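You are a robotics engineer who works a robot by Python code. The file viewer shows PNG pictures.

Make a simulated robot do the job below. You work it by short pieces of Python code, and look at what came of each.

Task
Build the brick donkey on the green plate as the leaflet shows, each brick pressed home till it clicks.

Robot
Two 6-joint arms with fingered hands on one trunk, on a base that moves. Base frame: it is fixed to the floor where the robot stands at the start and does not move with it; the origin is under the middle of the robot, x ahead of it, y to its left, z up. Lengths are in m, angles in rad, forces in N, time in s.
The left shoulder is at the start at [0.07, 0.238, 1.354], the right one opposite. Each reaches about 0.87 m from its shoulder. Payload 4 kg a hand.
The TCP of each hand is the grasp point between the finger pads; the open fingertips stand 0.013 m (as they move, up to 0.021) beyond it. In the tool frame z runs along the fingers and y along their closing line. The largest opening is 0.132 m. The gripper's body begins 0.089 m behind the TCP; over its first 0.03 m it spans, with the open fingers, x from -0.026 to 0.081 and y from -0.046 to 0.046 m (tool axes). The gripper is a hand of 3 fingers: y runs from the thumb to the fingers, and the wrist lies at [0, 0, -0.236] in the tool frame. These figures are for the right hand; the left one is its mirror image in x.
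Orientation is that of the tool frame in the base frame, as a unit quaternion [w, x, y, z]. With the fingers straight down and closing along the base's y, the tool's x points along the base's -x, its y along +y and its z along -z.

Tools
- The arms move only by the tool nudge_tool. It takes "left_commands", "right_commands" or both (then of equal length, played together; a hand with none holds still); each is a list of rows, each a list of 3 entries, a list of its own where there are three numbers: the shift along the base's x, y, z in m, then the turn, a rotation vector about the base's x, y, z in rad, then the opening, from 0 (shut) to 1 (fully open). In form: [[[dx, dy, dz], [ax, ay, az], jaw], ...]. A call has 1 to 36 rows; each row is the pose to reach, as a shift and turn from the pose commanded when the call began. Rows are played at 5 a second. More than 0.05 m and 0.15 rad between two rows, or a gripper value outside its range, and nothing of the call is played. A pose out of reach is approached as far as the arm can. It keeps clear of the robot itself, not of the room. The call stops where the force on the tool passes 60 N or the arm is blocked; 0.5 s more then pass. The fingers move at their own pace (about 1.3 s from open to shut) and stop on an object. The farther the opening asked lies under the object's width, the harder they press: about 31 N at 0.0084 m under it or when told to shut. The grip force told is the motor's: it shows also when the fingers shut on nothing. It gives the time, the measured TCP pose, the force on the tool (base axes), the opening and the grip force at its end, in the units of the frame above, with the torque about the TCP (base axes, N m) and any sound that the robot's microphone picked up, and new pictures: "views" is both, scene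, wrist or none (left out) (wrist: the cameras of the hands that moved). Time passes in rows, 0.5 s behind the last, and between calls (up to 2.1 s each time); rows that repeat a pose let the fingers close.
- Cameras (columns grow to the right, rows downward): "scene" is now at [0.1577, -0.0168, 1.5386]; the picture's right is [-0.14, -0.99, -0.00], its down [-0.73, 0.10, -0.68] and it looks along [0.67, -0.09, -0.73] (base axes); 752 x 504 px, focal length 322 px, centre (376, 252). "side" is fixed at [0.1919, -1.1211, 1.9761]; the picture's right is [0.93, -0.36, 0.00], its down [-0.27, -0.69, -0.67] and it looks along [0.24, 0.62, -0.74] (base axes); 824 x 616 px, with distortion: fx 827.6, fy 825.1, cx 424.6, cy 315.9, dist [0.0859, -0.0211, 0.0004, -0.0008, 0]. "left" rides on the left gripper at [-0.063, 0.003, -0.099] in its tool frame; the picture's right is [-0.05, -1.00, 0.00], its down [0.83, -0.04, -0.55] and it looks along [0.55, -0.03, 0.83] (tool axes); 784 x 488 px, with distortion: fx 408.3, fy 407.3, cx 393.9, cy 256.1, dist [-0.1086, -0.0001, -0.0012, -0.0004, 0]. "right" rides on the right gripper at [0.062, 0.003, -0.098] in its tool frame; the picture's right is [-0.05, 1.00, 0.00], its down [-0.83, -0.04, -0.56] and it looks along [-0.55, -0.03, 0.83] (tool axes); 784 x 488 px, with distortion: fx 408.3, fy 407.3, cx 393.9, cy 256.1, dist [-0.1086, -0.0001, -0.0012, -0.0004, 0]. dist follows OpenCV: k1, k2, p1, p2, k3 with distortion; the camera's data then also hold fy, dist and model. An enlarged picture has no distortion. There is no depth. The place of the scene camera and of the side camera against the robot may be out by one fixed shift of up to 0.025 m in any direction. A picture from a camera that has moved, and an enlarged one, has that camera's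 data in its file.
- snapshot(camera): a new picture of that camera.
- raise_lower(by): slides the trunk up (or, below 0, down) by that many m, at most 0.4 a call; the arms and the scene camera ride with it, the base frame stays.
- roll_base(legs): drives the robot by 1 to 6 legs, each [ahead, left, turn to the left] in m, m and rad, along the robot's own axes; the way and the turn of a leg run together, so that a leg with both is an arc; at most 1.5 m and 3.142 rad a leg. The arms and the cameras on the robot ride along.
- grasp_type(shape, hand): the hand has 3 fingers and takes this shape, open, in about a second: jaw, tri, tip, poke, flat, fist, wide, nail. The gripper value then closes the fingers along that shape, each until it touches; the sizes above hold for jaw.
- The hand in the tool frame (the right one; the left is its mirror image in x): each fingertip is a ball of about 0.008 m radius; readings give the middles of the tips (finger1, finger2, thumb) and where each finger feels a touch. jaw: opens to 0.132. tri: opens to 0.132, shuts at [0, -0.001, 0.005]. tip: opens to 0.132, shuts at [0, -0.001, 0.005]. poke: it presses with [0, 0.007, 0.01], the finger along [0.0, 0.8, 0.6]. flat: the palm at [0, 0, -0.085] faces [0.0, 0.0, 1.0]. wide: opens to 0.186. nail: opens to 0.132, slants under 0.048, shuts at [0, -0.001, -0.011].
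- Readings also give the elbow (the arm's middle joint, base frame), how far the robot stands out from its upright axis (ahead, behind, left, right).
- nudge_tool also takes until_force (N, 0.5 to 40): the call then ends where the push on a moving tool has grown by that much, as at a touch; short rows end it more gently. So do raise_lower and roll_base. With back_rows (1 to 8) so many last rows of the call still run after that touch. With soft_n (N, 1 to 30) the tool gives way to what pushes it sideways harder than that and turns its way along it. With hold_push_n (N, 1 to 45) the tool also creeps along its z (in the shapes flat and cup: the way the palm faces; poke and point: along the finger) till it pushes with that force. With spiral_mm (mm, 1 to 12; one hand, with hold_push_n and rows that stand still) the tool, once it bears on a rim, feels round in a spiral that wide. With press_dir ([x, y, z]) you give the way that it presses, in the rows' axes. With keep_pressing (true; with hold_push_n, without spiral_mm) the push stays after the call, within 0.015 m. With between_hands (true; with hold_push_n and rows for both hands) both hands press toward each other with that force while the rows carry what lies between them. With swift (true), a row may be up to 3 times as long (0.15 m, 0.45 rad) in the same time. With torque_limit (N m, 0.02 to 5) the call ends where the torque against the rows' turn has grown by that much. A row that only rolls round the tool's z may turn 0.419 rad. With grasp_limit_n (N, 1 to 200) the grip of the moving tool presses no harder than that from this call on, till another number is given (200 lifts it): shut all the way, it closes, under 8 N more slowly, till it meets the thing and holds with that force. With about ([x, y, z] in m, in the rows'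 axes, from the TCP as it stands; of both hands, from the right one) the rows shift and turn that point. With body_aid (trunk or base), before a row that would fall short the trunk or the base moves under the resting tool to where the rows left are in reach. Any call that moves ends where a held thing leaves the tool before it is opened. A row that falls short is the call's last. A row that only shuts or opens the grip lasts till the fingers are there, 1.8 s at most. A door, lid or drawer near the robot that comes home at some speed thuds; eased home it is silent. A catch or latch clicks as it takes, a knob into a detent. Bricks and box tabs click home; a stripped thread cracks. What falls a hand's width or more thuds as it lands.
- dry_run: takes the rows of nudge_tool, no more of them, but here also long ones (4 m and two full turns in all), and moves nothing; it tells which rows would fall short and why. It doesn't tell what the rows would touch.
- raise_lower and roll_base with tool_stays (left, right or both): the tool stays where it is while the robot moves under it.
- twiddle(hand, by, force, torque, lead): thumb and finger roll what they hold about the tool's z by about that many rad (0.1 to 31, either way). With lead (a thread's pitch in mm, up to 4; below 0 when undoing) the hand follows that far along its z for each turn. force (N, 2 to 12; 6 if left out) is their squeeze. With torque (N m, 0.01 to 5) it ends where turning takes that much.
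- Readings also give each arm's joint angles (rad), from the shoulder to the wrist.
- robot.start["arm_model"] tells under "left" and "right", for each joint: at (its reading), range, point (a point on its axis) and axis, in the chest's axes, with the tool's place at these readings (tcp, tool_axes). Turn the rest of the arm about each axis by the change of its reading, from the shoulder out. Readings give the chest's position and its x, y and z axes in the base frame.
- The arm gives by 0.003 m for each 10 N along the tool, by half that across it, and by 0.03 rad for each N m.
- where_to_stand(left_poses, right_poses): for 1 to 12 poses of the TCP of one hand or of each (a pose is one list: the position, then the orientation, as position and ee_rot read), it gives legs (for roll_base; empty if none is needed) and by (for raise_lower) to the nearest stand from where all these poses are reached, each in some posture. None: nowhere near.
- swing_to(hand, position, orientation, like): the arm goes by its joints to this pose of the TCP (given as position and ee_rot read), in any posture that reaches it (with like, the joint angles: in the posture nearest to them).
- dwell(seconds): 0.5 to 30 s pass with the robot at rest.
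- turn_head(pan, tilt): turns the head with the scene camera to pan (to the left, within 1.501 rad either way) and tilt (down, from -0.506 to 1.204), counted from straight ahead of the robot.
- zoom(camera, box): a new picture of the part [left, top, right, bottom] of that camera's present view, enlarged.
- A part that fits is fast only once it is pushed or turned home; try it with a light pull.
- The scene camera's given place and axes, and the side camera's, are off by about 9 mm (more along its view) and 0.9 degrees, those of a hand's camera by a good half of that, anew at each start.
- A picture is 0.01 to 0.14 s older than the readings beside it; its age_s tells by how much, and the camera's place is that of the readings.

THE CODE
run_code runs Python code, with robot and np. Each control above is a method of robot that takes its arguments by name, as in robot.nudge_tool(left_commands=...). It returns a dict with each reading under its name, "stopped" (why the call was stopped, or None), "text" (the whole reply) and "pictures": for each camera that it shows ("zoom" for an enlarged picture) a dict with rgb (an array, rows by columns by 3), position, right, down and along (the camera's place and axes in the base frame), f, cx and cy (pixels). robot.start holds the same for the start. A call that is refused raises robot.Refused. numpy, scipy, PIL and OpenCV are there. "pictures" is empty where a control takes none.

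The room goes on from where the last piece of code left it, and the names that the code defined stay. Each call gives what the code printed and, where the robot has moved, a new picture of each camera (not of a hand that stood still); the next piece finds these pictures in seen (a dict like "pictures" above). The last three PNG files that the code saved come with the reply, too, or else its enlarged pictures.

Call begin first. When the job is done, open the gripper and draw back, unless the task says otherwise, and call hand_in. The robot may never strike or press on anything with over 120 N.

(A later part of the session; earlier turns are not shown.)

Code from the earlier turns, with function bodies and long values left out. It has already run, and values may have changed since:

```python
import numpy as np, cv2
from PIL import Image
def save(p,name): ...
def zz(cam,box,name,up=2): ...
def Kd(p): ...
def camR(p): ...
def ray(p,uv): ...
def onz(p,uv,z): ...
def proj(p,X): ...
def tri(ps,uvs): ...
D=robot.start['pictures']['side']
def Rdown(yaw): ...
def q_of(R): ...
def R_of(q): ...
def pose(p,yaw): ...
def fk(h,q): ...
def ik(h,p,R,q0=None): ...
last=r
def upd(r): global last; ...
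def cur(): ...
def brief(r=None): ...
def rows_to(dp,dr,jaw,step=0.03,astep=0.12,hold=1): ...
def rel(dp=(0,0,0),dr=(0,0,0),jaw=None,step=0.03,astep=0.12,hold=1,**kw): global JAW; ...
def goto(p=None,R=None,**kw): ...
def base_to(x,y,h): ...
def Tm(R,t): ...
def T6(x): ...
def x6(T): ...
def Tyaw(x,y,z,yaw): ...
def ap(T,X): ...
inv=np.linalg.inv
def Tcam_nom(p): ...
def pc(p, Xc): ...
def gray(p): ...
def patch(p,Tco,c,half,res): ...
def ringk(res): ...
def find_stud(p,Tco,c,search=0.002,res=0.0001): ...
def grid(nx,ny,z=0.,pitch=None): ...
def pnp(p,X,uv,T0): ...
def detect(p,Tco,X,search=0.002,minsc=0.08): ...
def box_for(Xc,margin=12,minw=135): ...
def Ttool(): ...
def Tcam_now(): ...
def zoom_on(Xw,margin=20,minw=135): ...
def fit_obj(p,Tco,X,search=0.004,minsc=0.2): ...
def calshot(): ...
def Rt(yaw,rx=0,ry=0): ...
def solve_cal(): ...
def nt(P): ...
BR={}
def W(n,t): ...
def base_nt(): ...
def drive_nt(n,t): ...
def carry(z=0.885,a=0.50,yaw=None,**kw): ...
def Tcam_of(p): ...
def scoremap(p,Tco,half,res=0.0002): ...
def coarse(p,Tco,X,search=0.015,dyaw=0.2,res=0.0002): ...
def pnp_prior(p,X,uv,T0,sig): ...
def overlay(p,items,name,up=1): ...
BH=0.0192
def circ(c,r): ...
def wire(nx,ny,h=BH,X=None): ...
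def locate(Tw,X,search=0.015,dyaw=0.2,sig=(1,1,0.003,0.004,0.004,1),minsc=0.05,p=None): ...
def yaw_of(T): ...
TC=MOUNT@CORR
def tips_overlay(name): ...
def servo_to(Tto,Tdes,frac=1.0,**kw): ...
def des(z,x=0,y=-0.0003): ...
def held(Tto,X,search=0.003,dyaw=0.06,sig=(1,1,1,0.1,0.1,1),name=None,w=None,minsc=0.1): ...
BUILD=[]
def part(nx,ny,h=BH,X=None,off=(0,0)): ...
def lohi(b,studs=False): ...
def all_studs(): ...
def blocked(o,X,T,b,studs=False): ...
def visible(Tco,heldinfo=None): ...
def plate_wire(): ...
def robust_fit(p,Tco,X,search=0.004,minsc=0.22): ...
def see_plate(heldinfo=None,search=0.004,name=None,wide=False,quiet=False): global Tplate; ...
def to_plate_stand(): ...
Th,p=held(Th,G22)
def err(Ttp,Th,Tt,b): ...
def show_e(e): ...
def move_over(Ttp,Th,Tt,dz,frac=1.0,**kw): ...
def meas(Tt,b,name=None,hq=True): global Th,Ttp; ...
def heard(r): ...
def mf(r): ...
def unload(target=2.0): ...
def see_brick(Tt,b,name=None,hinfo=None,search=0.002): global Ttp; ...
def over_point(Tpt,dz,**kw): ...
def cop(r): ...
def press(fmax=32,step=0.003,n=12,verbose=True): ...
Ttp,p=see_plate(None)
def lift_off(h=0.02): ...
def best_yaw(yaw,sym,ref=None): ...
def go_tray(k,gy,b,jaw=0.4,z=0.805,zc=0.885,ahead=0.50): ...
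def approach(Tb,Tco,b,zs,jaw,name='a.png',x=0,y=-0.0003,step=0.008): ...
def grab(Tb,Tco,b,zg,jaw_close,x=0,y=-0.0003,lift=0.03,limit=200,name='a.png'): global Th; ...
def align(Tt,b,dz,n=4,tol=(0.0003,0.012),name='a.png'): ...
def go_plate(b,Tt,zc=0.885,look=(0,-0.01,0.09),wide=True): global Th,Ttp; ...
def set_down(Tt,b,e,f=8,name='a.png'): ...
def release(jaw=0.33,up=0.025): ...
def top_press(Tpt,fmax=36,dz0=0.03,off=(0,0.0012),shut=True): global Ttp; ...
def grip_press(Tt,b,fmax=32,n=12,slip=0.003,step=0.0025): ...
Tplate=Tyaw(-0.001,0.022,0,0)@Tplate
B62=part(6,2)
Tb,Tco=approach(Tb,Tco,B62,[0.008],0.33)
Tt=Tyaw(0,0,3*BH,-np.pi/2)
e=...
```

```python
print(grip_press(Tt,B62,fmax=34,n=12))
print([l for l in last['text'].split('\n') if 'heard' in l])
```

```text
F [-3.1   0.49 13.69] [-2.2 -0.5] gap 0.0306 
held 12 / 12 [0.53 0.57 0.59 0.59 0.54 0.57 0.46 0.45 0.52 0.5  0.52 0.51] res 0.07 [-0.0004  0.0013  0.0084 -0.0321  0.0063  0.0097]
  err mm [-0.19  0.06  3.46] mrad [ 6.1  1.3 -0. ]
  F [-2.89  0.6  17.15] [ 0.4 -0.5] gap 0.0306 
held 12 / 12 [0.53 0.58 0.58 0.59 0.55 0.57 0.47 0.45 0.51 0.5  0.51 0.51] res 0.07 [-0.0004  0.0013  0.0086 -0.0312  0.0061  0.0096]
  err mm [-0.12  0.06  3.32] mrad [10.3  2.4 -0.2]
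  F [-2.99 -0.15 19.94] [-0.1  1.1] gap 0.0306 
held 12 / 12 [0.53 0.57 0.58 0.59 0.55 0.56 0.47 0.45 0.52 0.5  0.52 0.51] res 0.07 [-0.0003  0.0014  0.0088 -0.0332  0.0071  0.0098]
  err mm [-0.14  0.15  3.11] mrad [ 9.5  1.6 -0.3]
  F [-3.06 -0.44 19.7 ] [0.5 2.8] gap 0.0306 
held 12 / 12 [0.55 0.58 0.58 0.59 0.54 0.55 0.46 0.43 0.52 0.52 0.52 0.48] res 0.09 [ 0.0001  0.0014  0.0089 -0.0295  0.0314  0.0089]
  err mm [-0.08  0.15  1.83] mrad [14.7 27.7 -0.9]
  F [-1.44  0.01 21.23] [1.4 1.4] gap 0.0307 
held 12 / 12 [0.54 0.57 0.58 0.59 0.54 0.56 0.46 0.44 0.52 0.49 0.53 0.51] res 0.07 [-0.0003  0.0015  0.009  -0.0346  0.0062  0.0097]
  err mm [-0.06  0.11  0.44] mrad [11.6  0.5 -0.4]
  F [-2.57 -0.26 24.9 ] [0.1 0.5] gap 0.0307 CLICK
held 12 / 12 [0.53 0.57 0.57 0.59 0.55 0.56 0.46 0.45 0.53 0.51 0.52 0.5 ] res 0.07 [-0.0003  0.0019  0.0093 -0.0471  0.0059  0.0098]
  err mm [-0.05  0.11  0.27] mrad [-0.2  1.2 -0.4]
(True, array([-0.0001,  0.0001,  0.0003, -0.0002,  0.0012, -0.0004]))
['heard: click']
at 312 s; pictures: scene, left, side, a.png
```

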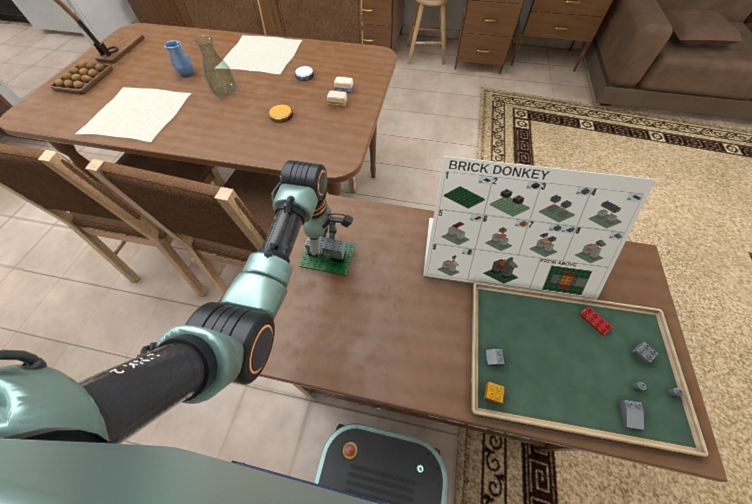

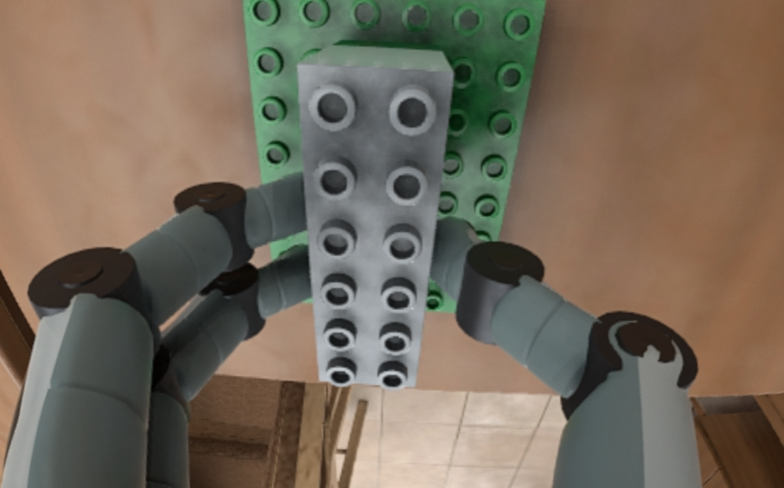

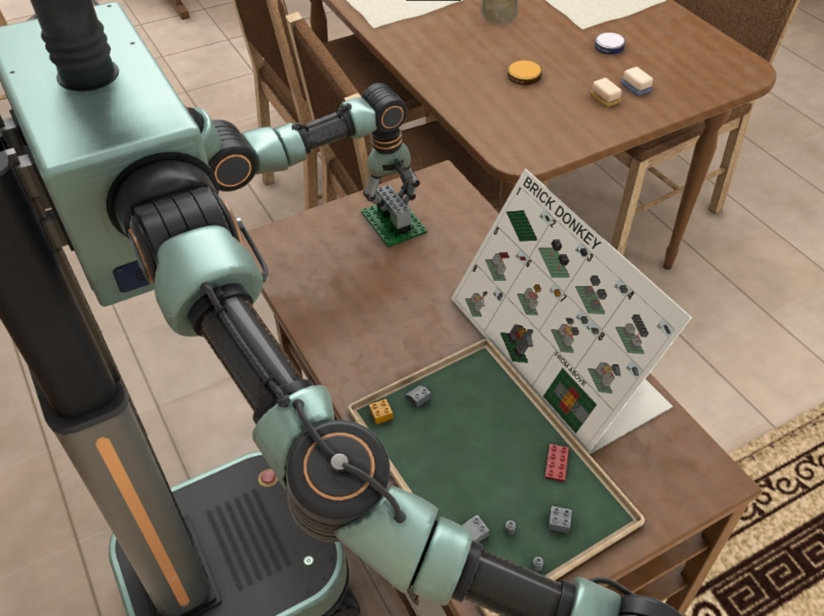

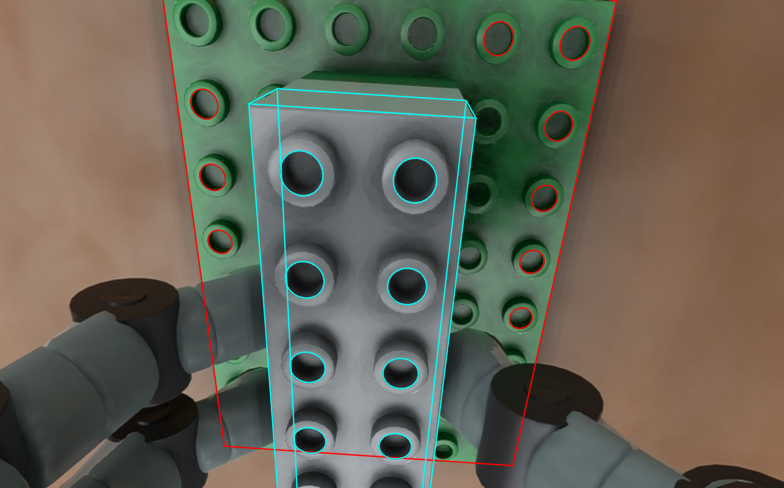

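```python
print(grip_press(Tt,B62,fmax=28,n=2))
release();e=see_brick(Tt,B62,'a.png')
BUILD.append(dict(B62,T=Tt,name='body'))
rel([0,0,0.025]);carry(0.90)
zz('side',[355,180,435,250],'b.png',1)
u=proj(robot.snapshot(camera='scene')['pictures']['scene'],Tplate[:3,3]+[0,0,0.025])[0];zz('scene',[int(u[0]-45),int(u[1]-30),int(u[0]+45),int(u[1]+30)],'c.png',1);
```

```text
F [-2.1   0.6  28.08] [-1.5 -0.3] gap 0.0311 
held 12 / 12 [0.54 0.57 0.59 0.6  0.56 0.57 0.47 0.45 0.53 0.51 0.53 0.5 ] res 0.07 [-0.0004  0.0022  0.0096 -0.0508  0.0054  0.01  ]
  err mm [-0.05  0.11  0.28] mrad [-0.2  1.1 -0.4]
(False, array([-0.0001,  0.0001,  0.0003, -0.0002,  0.0011, -0.0004]))
unloaded [-0.16 -0.04  0.6 ]
   left_wrist_force: [0.0, 0.3, -0.2] | left_mean force: [-0.07, 0.05, -0.03] | left_finger_gap: 0.0445 | left_grip_force: 0.1
plate 11 / 15 res 0.09 [ 0.623   0.1648  0.7886 -0.0011  0.0024  0.1375]
held 12 / 12 [0.54 0.54 0.54 0.54 0.52 0.51 0.46 0.44 0.52 0.5  0.52 0.5 ] res 0.05 [-0.0008  0.0015 -0.0166 -0.0348  0.0079  0.0088]
  err mm [-0.07  0.07  0.22] mrad [ 1.3  1.2 -0.8]
8.76 times; it has an f, cx and cy of its own
8.35 times; it has an f, cx and cy of its own
at 322 s; pictures: scene, left, side, a.png, b.png, c.png
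```

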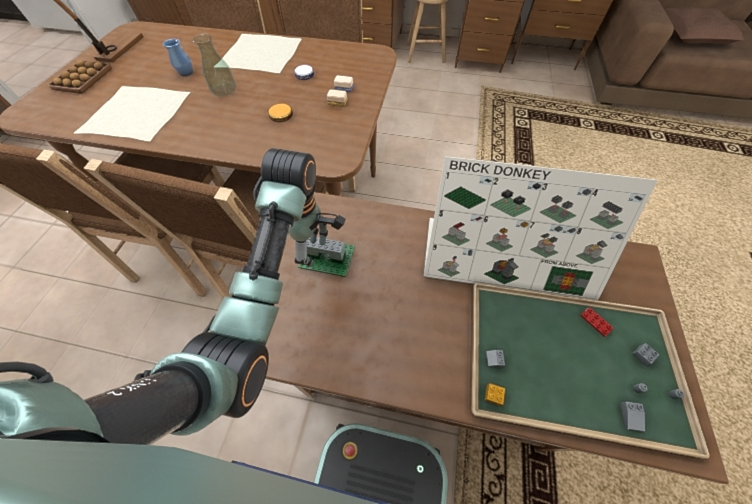

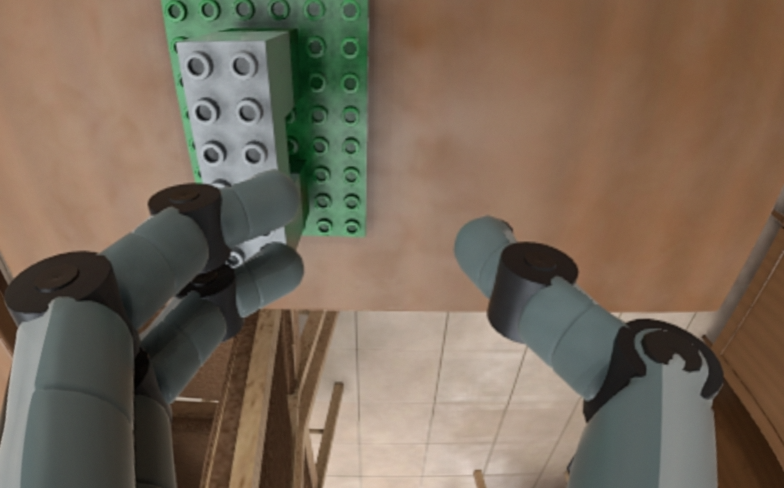

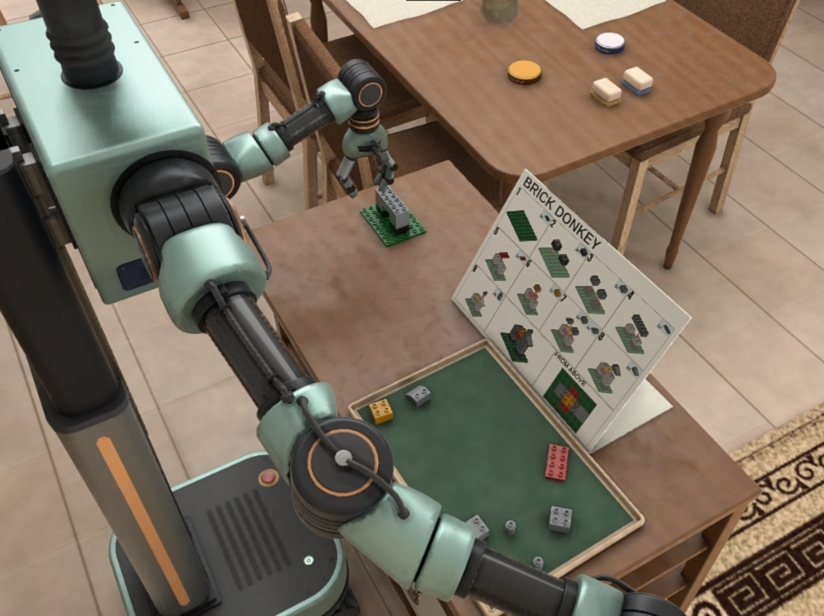

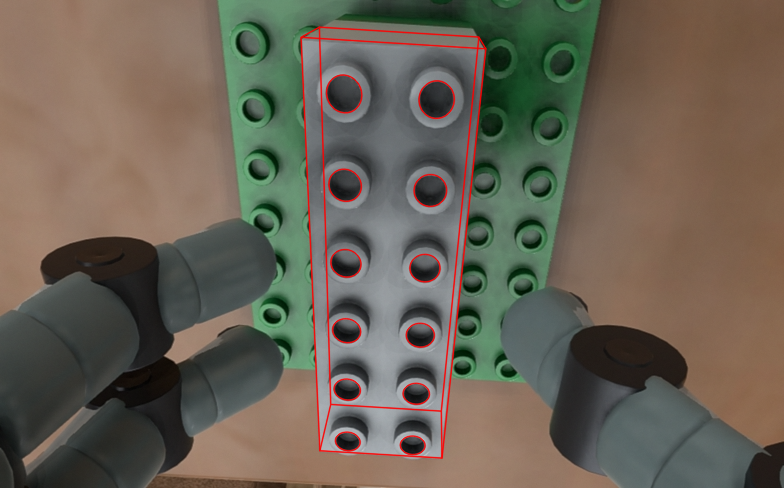

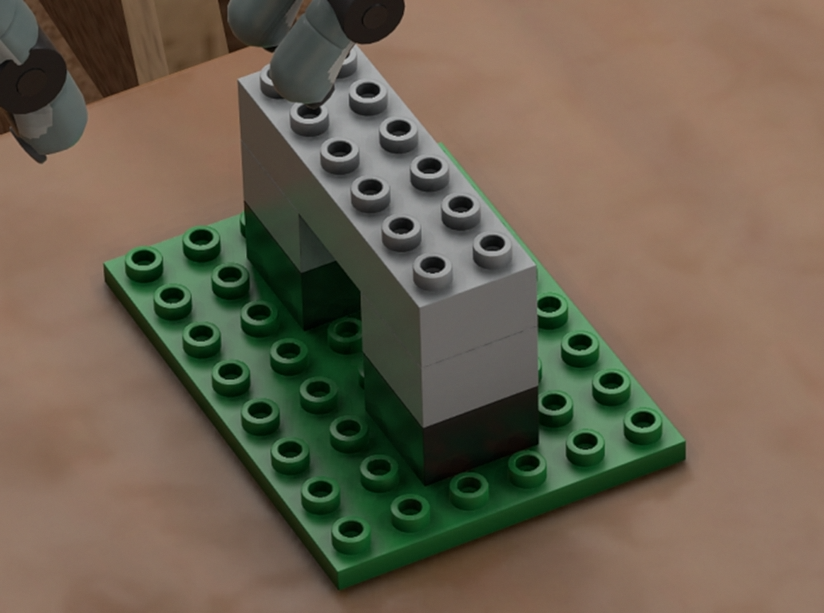

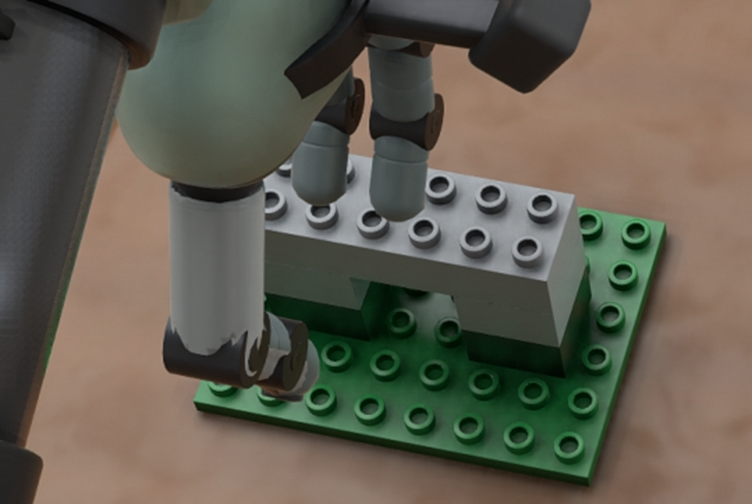

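```python
bn,bt=base_nt();goto(np.r_[W(bn+0.46,bt+0.17),0.87],Rdown(-0.37-np.pi/2));brief()
upd(robot.grasp_type(shape='nail',hand='left'))
ims=[]
def sidezoom(P,w=66,h=50):
    u=proj(D,P+np.array([-0.005,-0.012,0.008]))[0];return robot.zoom(camera='side',box=[int(u[0]-w/2),int(u[1]-h/2),int(u[0]+w/2),int(u[1]+h/2)])['pictures']['zoom']
for j in [0.55,0.47,0.33,0.24]:
    r=rel(jaw=j,hold=4);print(j,r['left_finger_gap'],r['left_fingertips'])
    ims.append(np.asarray(sidezoom(cur()[0],90,60)['rgb']))
Image.fromarray(np.vstack([np.hstack(ims[:2]),np.hstack(ims[2:])]).astype(np.uint8)).save('a.png')
tips_overlay('b.png');
```

```text
pos [0.5481 0.0843 0.8765] rpy [-0.0009 -0.0044 -1.8118] F [0.3, 0.0, 0.1] T [-0.02, 0.0, 0.01] gap 0.0445 grip 0.1 stopped None
0.55 0.0727 [[-0.0118, 0.0443, 0.0048], [0.0122, 0.044, 0.0048], [-0.0003, -0.0451, 0.0051]]
0.47 0.0616 [[-0.0118, 0.0387, -0.0014], [0.0115, 0.0392, -0.0012], [-0.0001, -0.0393, -0.0026]]
0.33 0.0426 [[-0.0121, 0.0289, -0.0105], [0.012, 0.0291, -0.0116], [0.0, -0.031, -0.0118]]
0.24 0.0314 [[-0.0118, 0.0237, -0.0111], [0.0112, 0.0232, -0.0109], [-0.0002, -0.0247, -0.0124]]
at 332 s; pictures: scene, left, side, a.png, b.png
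```

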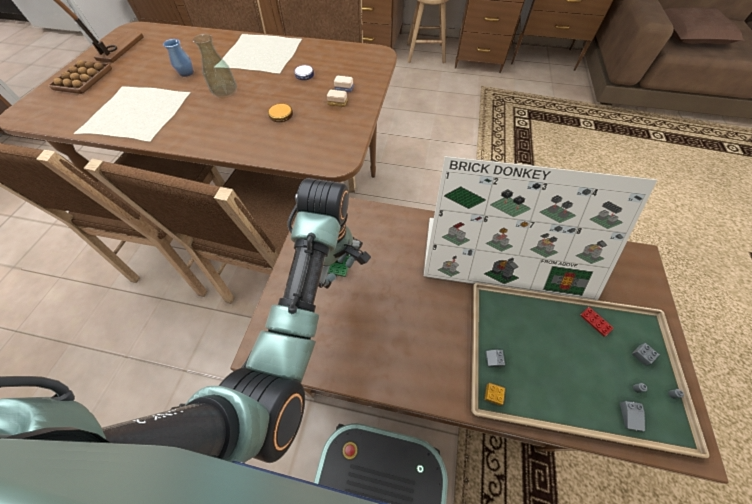

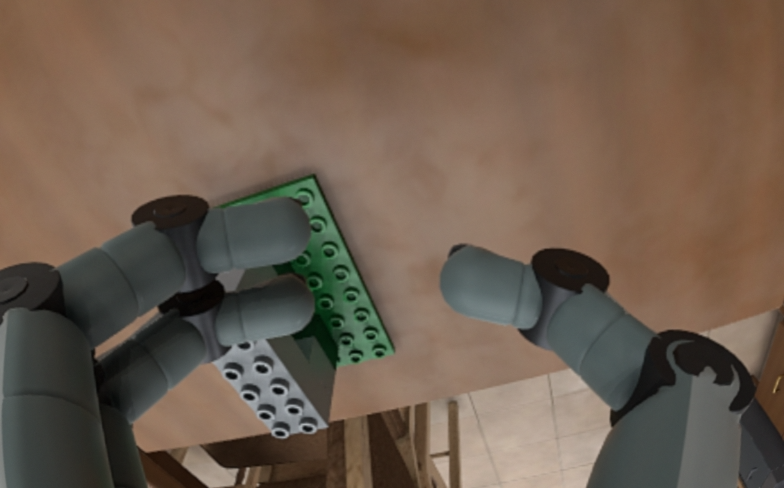

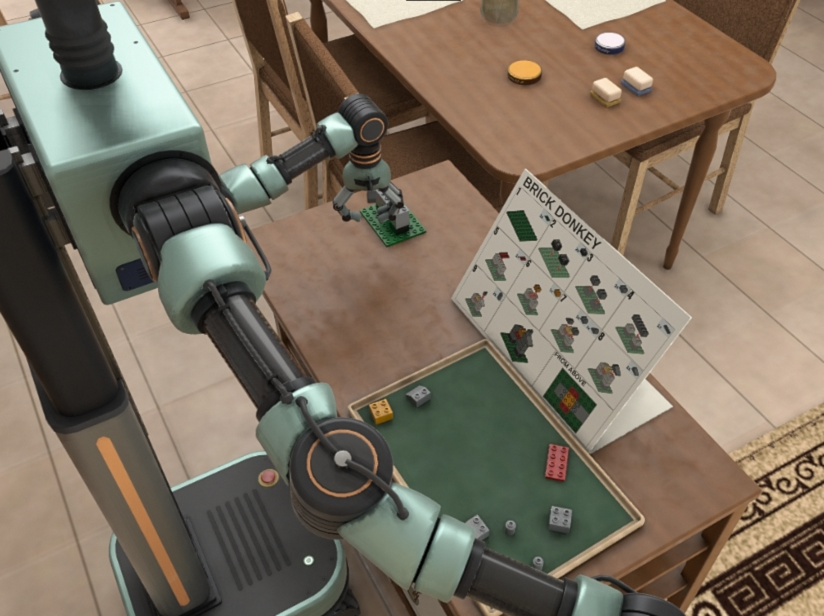

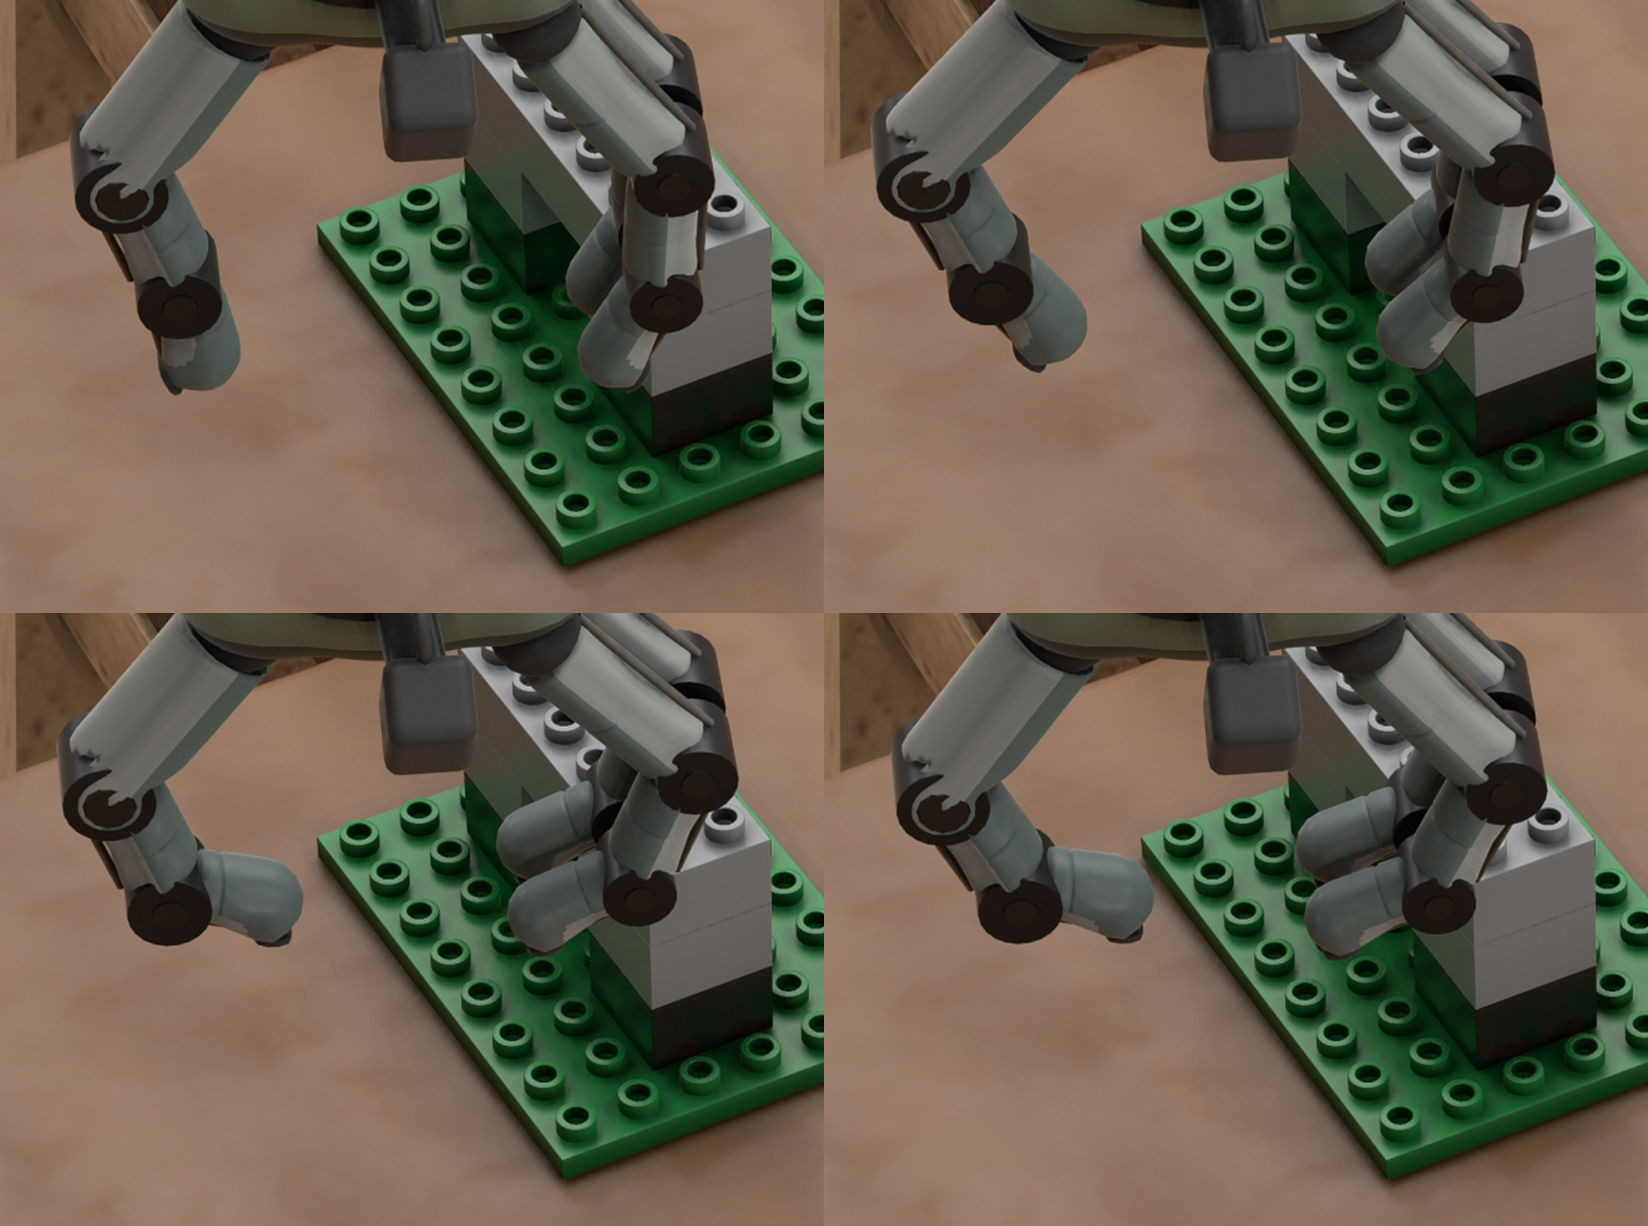

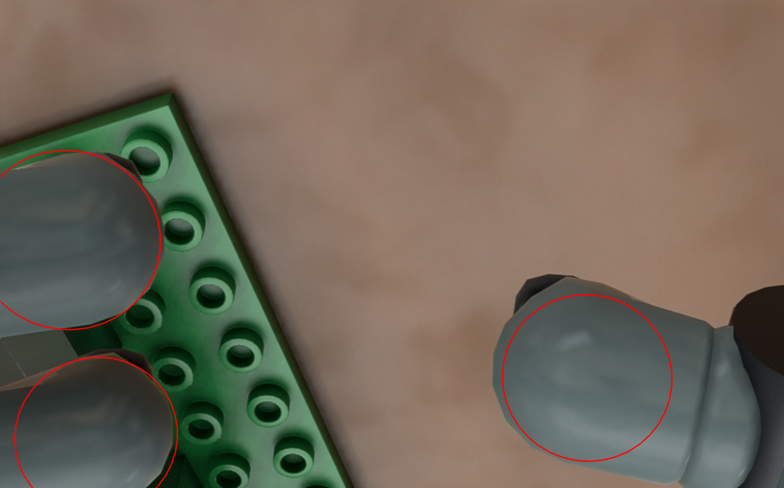

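```python
carry(0.90,a=0.47)
upd(robot.grasp_type(shape='jaw',hand='left'));JAW=1.0
PH=0.0064
B42=part(4,2,PH)
gy=best_yaw(BR['red'][1],np.pi)
c,yaw=BR['red'];n,t=nt(c);print(n,t)
carry(0.89,a=0.48,jaw=0.4);drive_nt(0.05,t-0.26)
goto(np.r_[W(n-0.02,t),0.865],Rdown(gy));upd(robot.dwell(seconds=0.5))
Tb,Tco,p=locate(Tyaw(c[0],c[1],0.793,gy),B42['X'],0.008,0.15)
p=robot.zoom(camera='left',box=[150,20,560,330])['pictures']['zoom']
overlay(p,[(Tco,wire(4,2,PH),(0,255,255))],'a.png',2)
pRed=p;TcoRed=Tco
```

```text
0.6109494599406594 -0.5839930026770579
base nt [ 0.0476 -0.8508] odo [0.1453, -0.8415, 0.122] chest [0.1449, -0.8397, 1.3586] [0.9916, 0.1295, -0.0018] None
loc 8 / 8 sc [0.45 0.44 0.45 0.44 0.46 0.46 0.47 0.47] res 0.05 [ 0.6723 -0.5047  0.7932 -0.0038  0.0003 -2.1585]
at 342 s; pictures: scene, right, left, side, a.png
```

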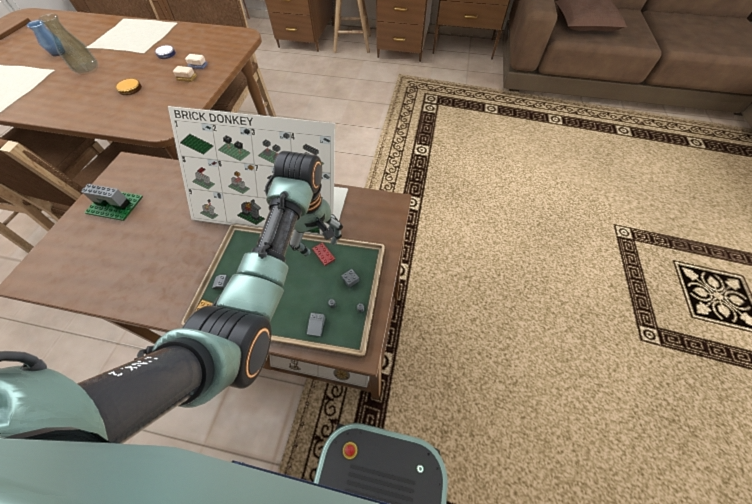

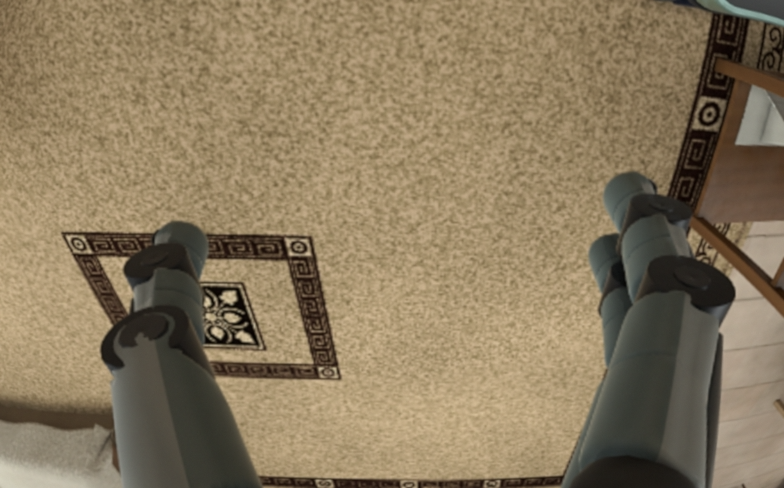

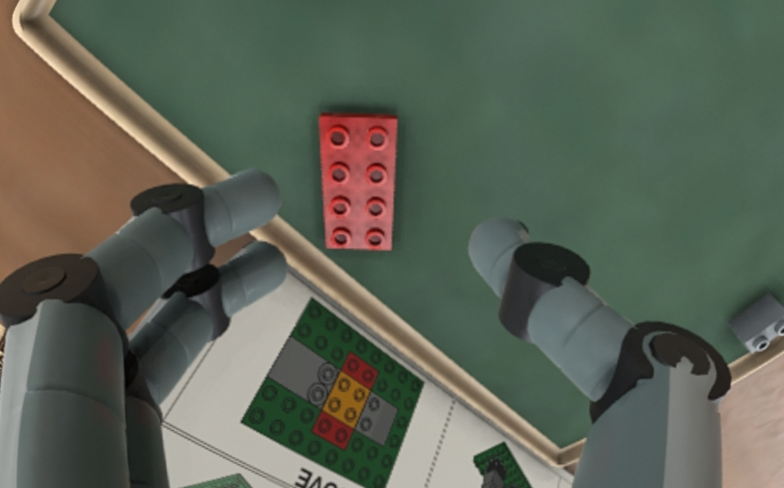

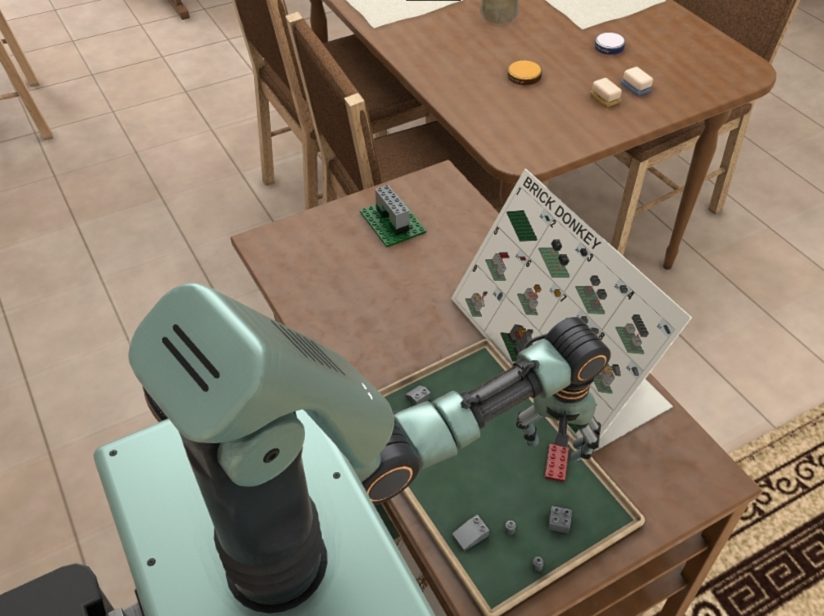

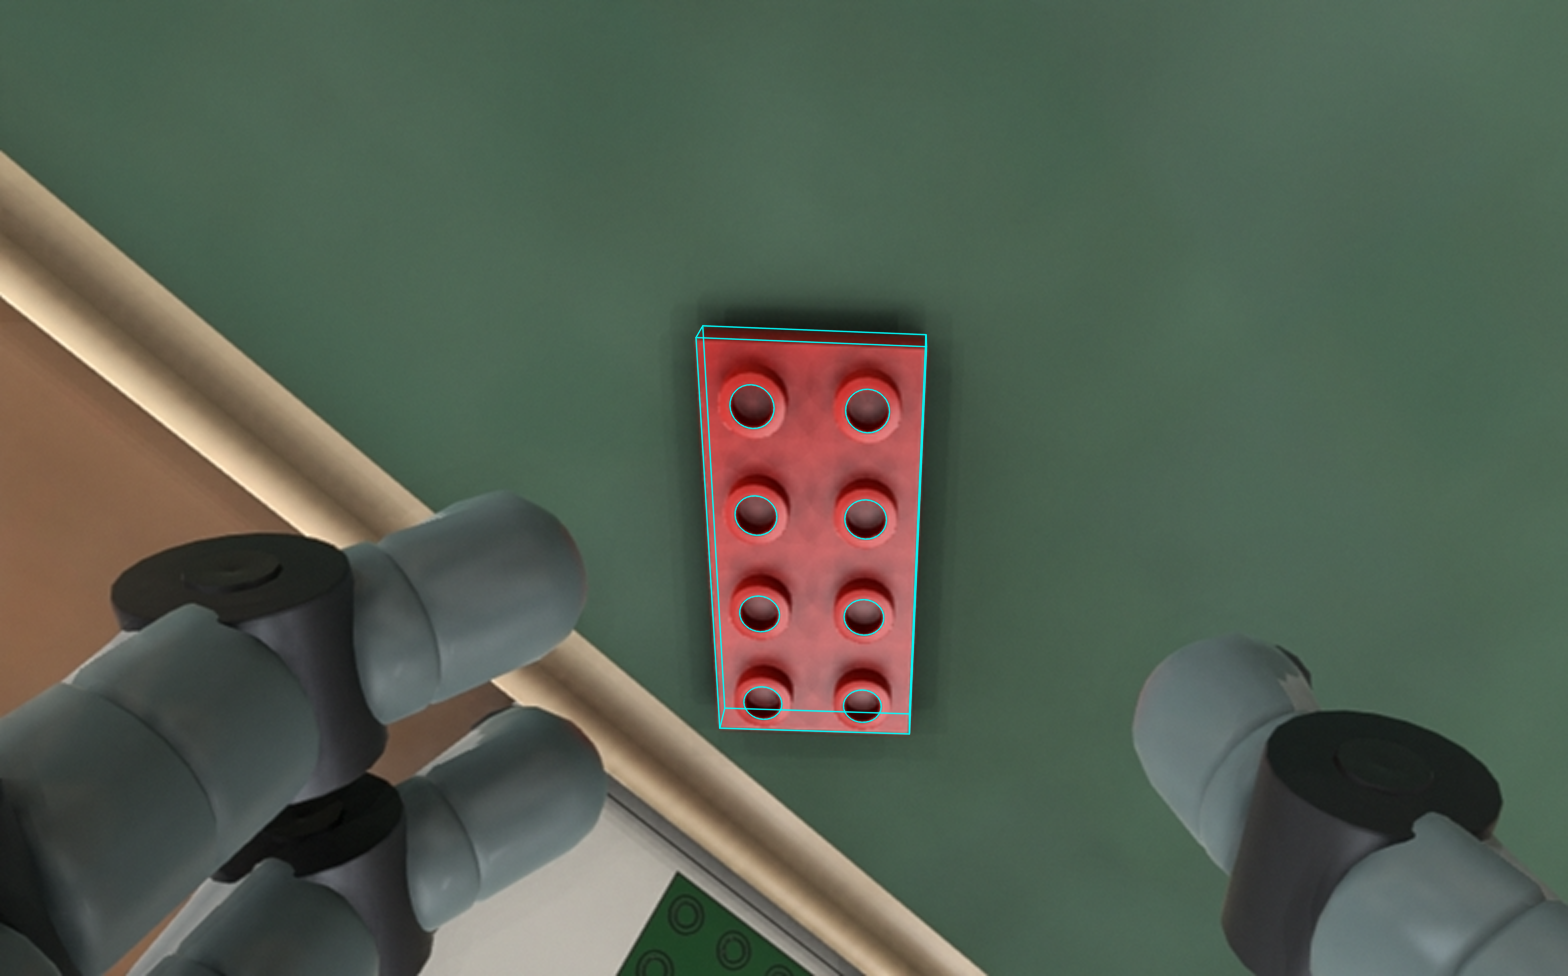

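```python
def on_plane(p,Tco,uv,z):
    Ti=inv(Tco);K,d=Kd(p);uv=np.array(uv,float).reshape(-1,2);v=np.c_[(uv-K[:2,2])/np.diag(K)[:2],np.ones(len(uv))]@Ti[:3,:3].T;o=Ti[:3,3]
    return o+v*((z-o[2])/v[:,2])[:,None]
P=on_plane(pRed,TcoRed,np.array([(0,150),(985,975)])/2,-0.0109);d=P[1]-P[0];nn=np.array([d[1],-d[0]]);nn/=np.linalg.norm(nn);nn*=np.sign(nn@P[0,:2]);print(P,nn,P[:,:2]@nn)
for z in [-0.0109,0.0,0.004]:
    print(z,on_plane(pRed,TcoRed,np.array([(0,235),(900,975)])/2,z)[:,:2]@nn,on_plane(pRed,TcoRed,np.array([(0,297),(860,975)])/2,z)[:,:2]@nn)
Tb,Tco=approach(Tb,Tco,B42,[0.03,0.018],0.30,x=0.006)
zz('side',[520,405,620,490],'b.png',1);
```

```text
[[ 0.0507  0.1067 -0.0109]
 [-0.0935 -0.0337 -0.0109]] [-0.6974  0.7166] [0.0411 0.0411]
-0.0109 [0.0514 0.0538] [0.0593 0.0598]
0.0 [0.0443 0.0466] [0.0518 0.0522]
0.004 [0.0417 0.044 ] [0.049  0.0494]
loc 8 / 8 sc [0.52 0.48 0.46 0.44 0.45 0.44 0.43 0.46] res 0.05 [ 0.6708 -0.5056  0.7931 -0.0012  0.0024 -2.1587]
   in tool [-0.0063 -0.0003 -0.0294 -0.0063  0.0008  0.0035] [-0.23  0.2   0.02]
loc 8 / 8 sc [0.56 0.53 0.48 0.47 0.45 0.43 0.43 0.45] res 0.05 [ 0.6729 -0.5049  0.7935  0.0015  0.0041 -2.1577]
   in tool [-0.0063  0.     -0.0182  0.0001  0.0085  0.0031] [-0.36 -0.11 -0.06]
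7.22 times; it has an f, cx and cy of its own
at 345 s; pictures: scene, left, side, a.png, b.png
```

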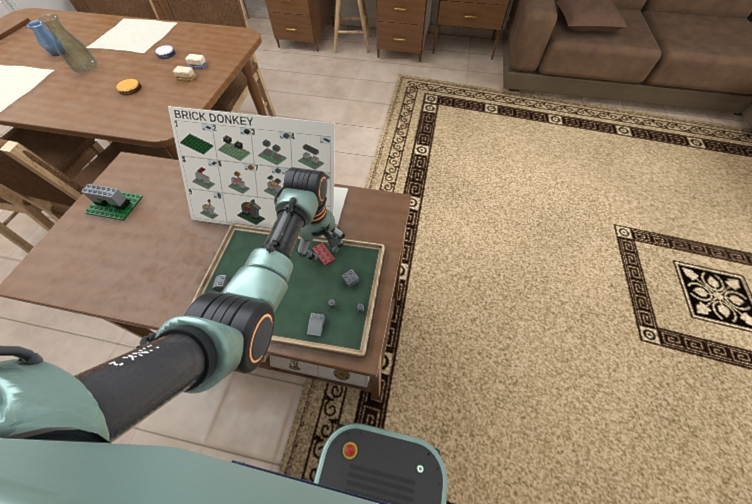

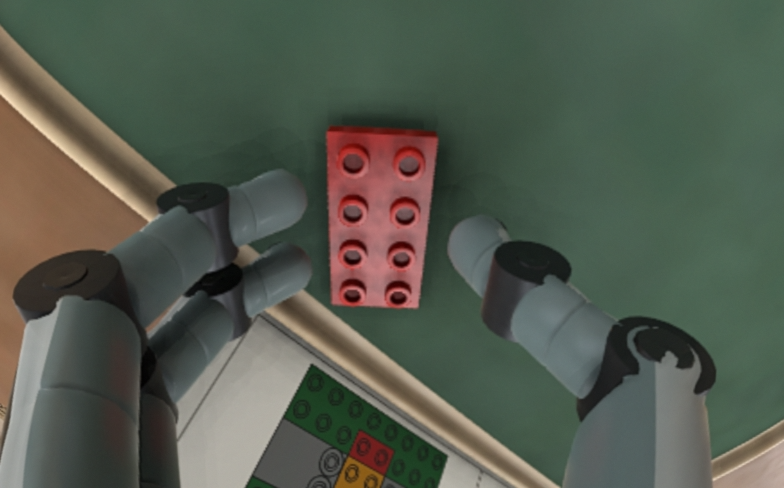

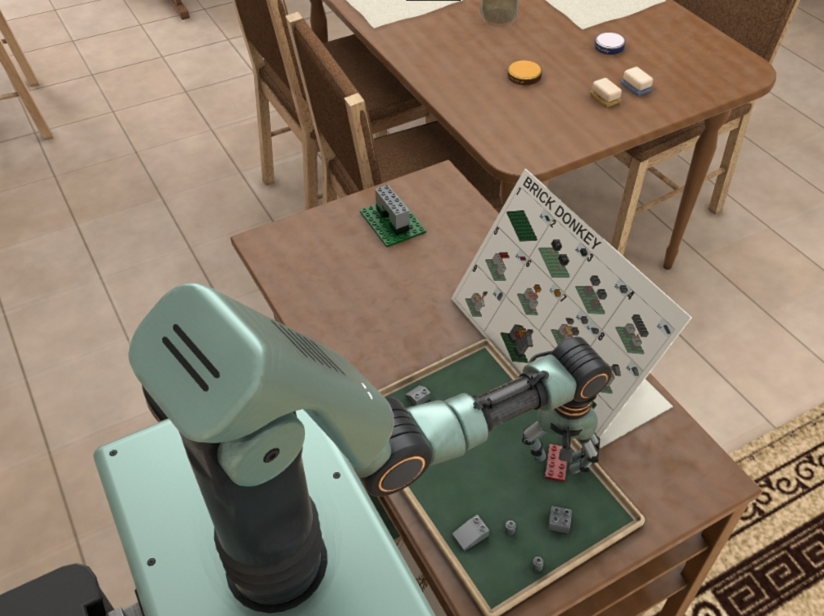

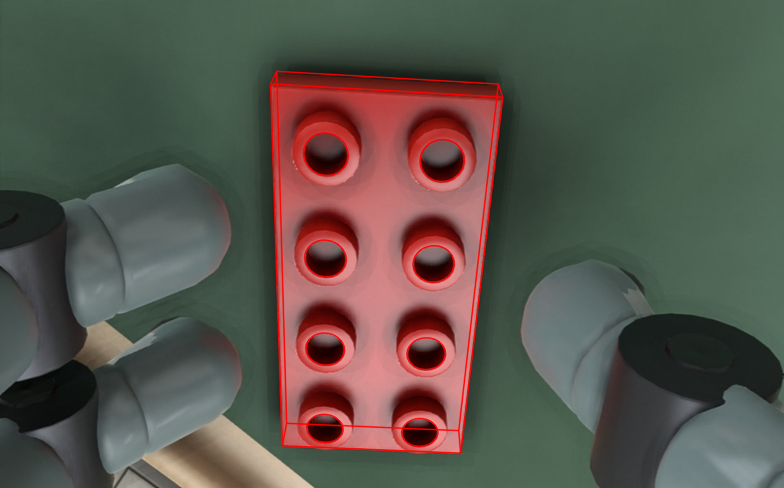

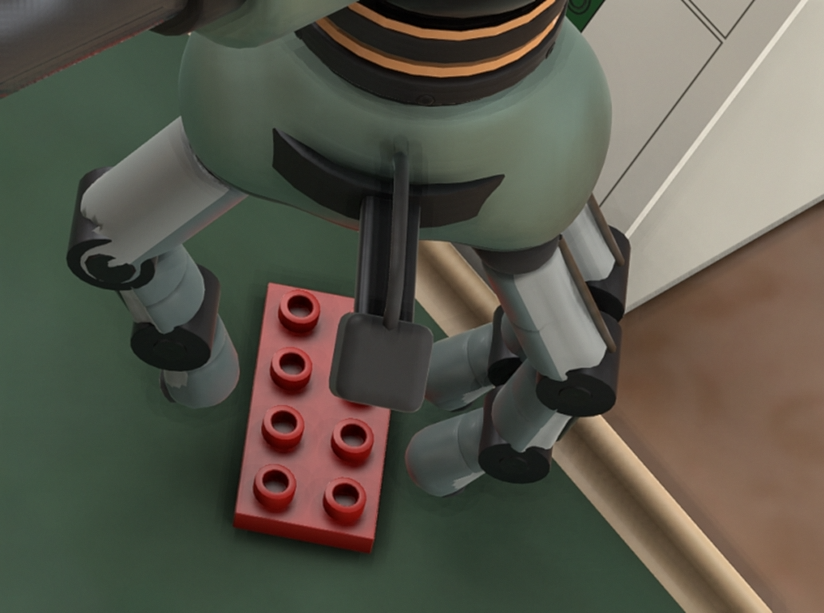

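```python
Tb,Tco=approach(Tb,Tco,B42,[0.009],0.30,x=0.0)
r=servo_to(TC@Tco,des(0.0005),step=0.001,hold=1,until_force=2.0);heard(r)
r=upd(robot.dwell(seconds=0.6))
Tb,Tco,p=locate(Tb,B42['X'],0.003,0.04);print('   in tool',x6(inv(des(0,0,0))@TC@Tco),mf(last),last.get('left_touch'))
zz('side',[520,415,610,490],'b.png',1);
```

```text
loc 8 / 8 sc [0.55 0.55 0.47 0.48 0.43 0.43 0.45 0.45] res 0.08 [ 0.6706 -0.5055  0.7937  0.0013  0.0044 -2.1573]
   in tool [ 0.0002 -0.0003 -0.0084  0.003  -0.0024 -0.0055] [-0.1   0.19  0.17]
STOPPED stopped in row 5 (left hand): the force on the tool changed by as much as was asked; the commanded pose now lies on the row's line, as far along as the tool got
   left_wrist_force: [0.3, -0.3, 1.2] | left_finger_gap: 0.0394 | left_grip_force: 0.1 | stopped in row 5 (left hand): the force on the tool changed by as much as was asked; the commanded pose now lies on the row's line, as far along as the tool got
loc 8 / 8 sc [0.56 0.56 0.47 0.48 0.44 0.43 0.45 0.46] res 0.06 [ 0.6724 -0.5043  0.7936  0.0013  0.0063 -2.1598]
   in tool [-0.     -0.0006 -0.0058  0.0017 -0.0024 -0.0054] [-0.25 -0.18  0.71] [[-0.0163, 0.0275, 0.0142], None, None]
8.19 times; it has an f, cx and cy of its own
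at 348 s; pictures: scene, left, side, a.png, b.png
```

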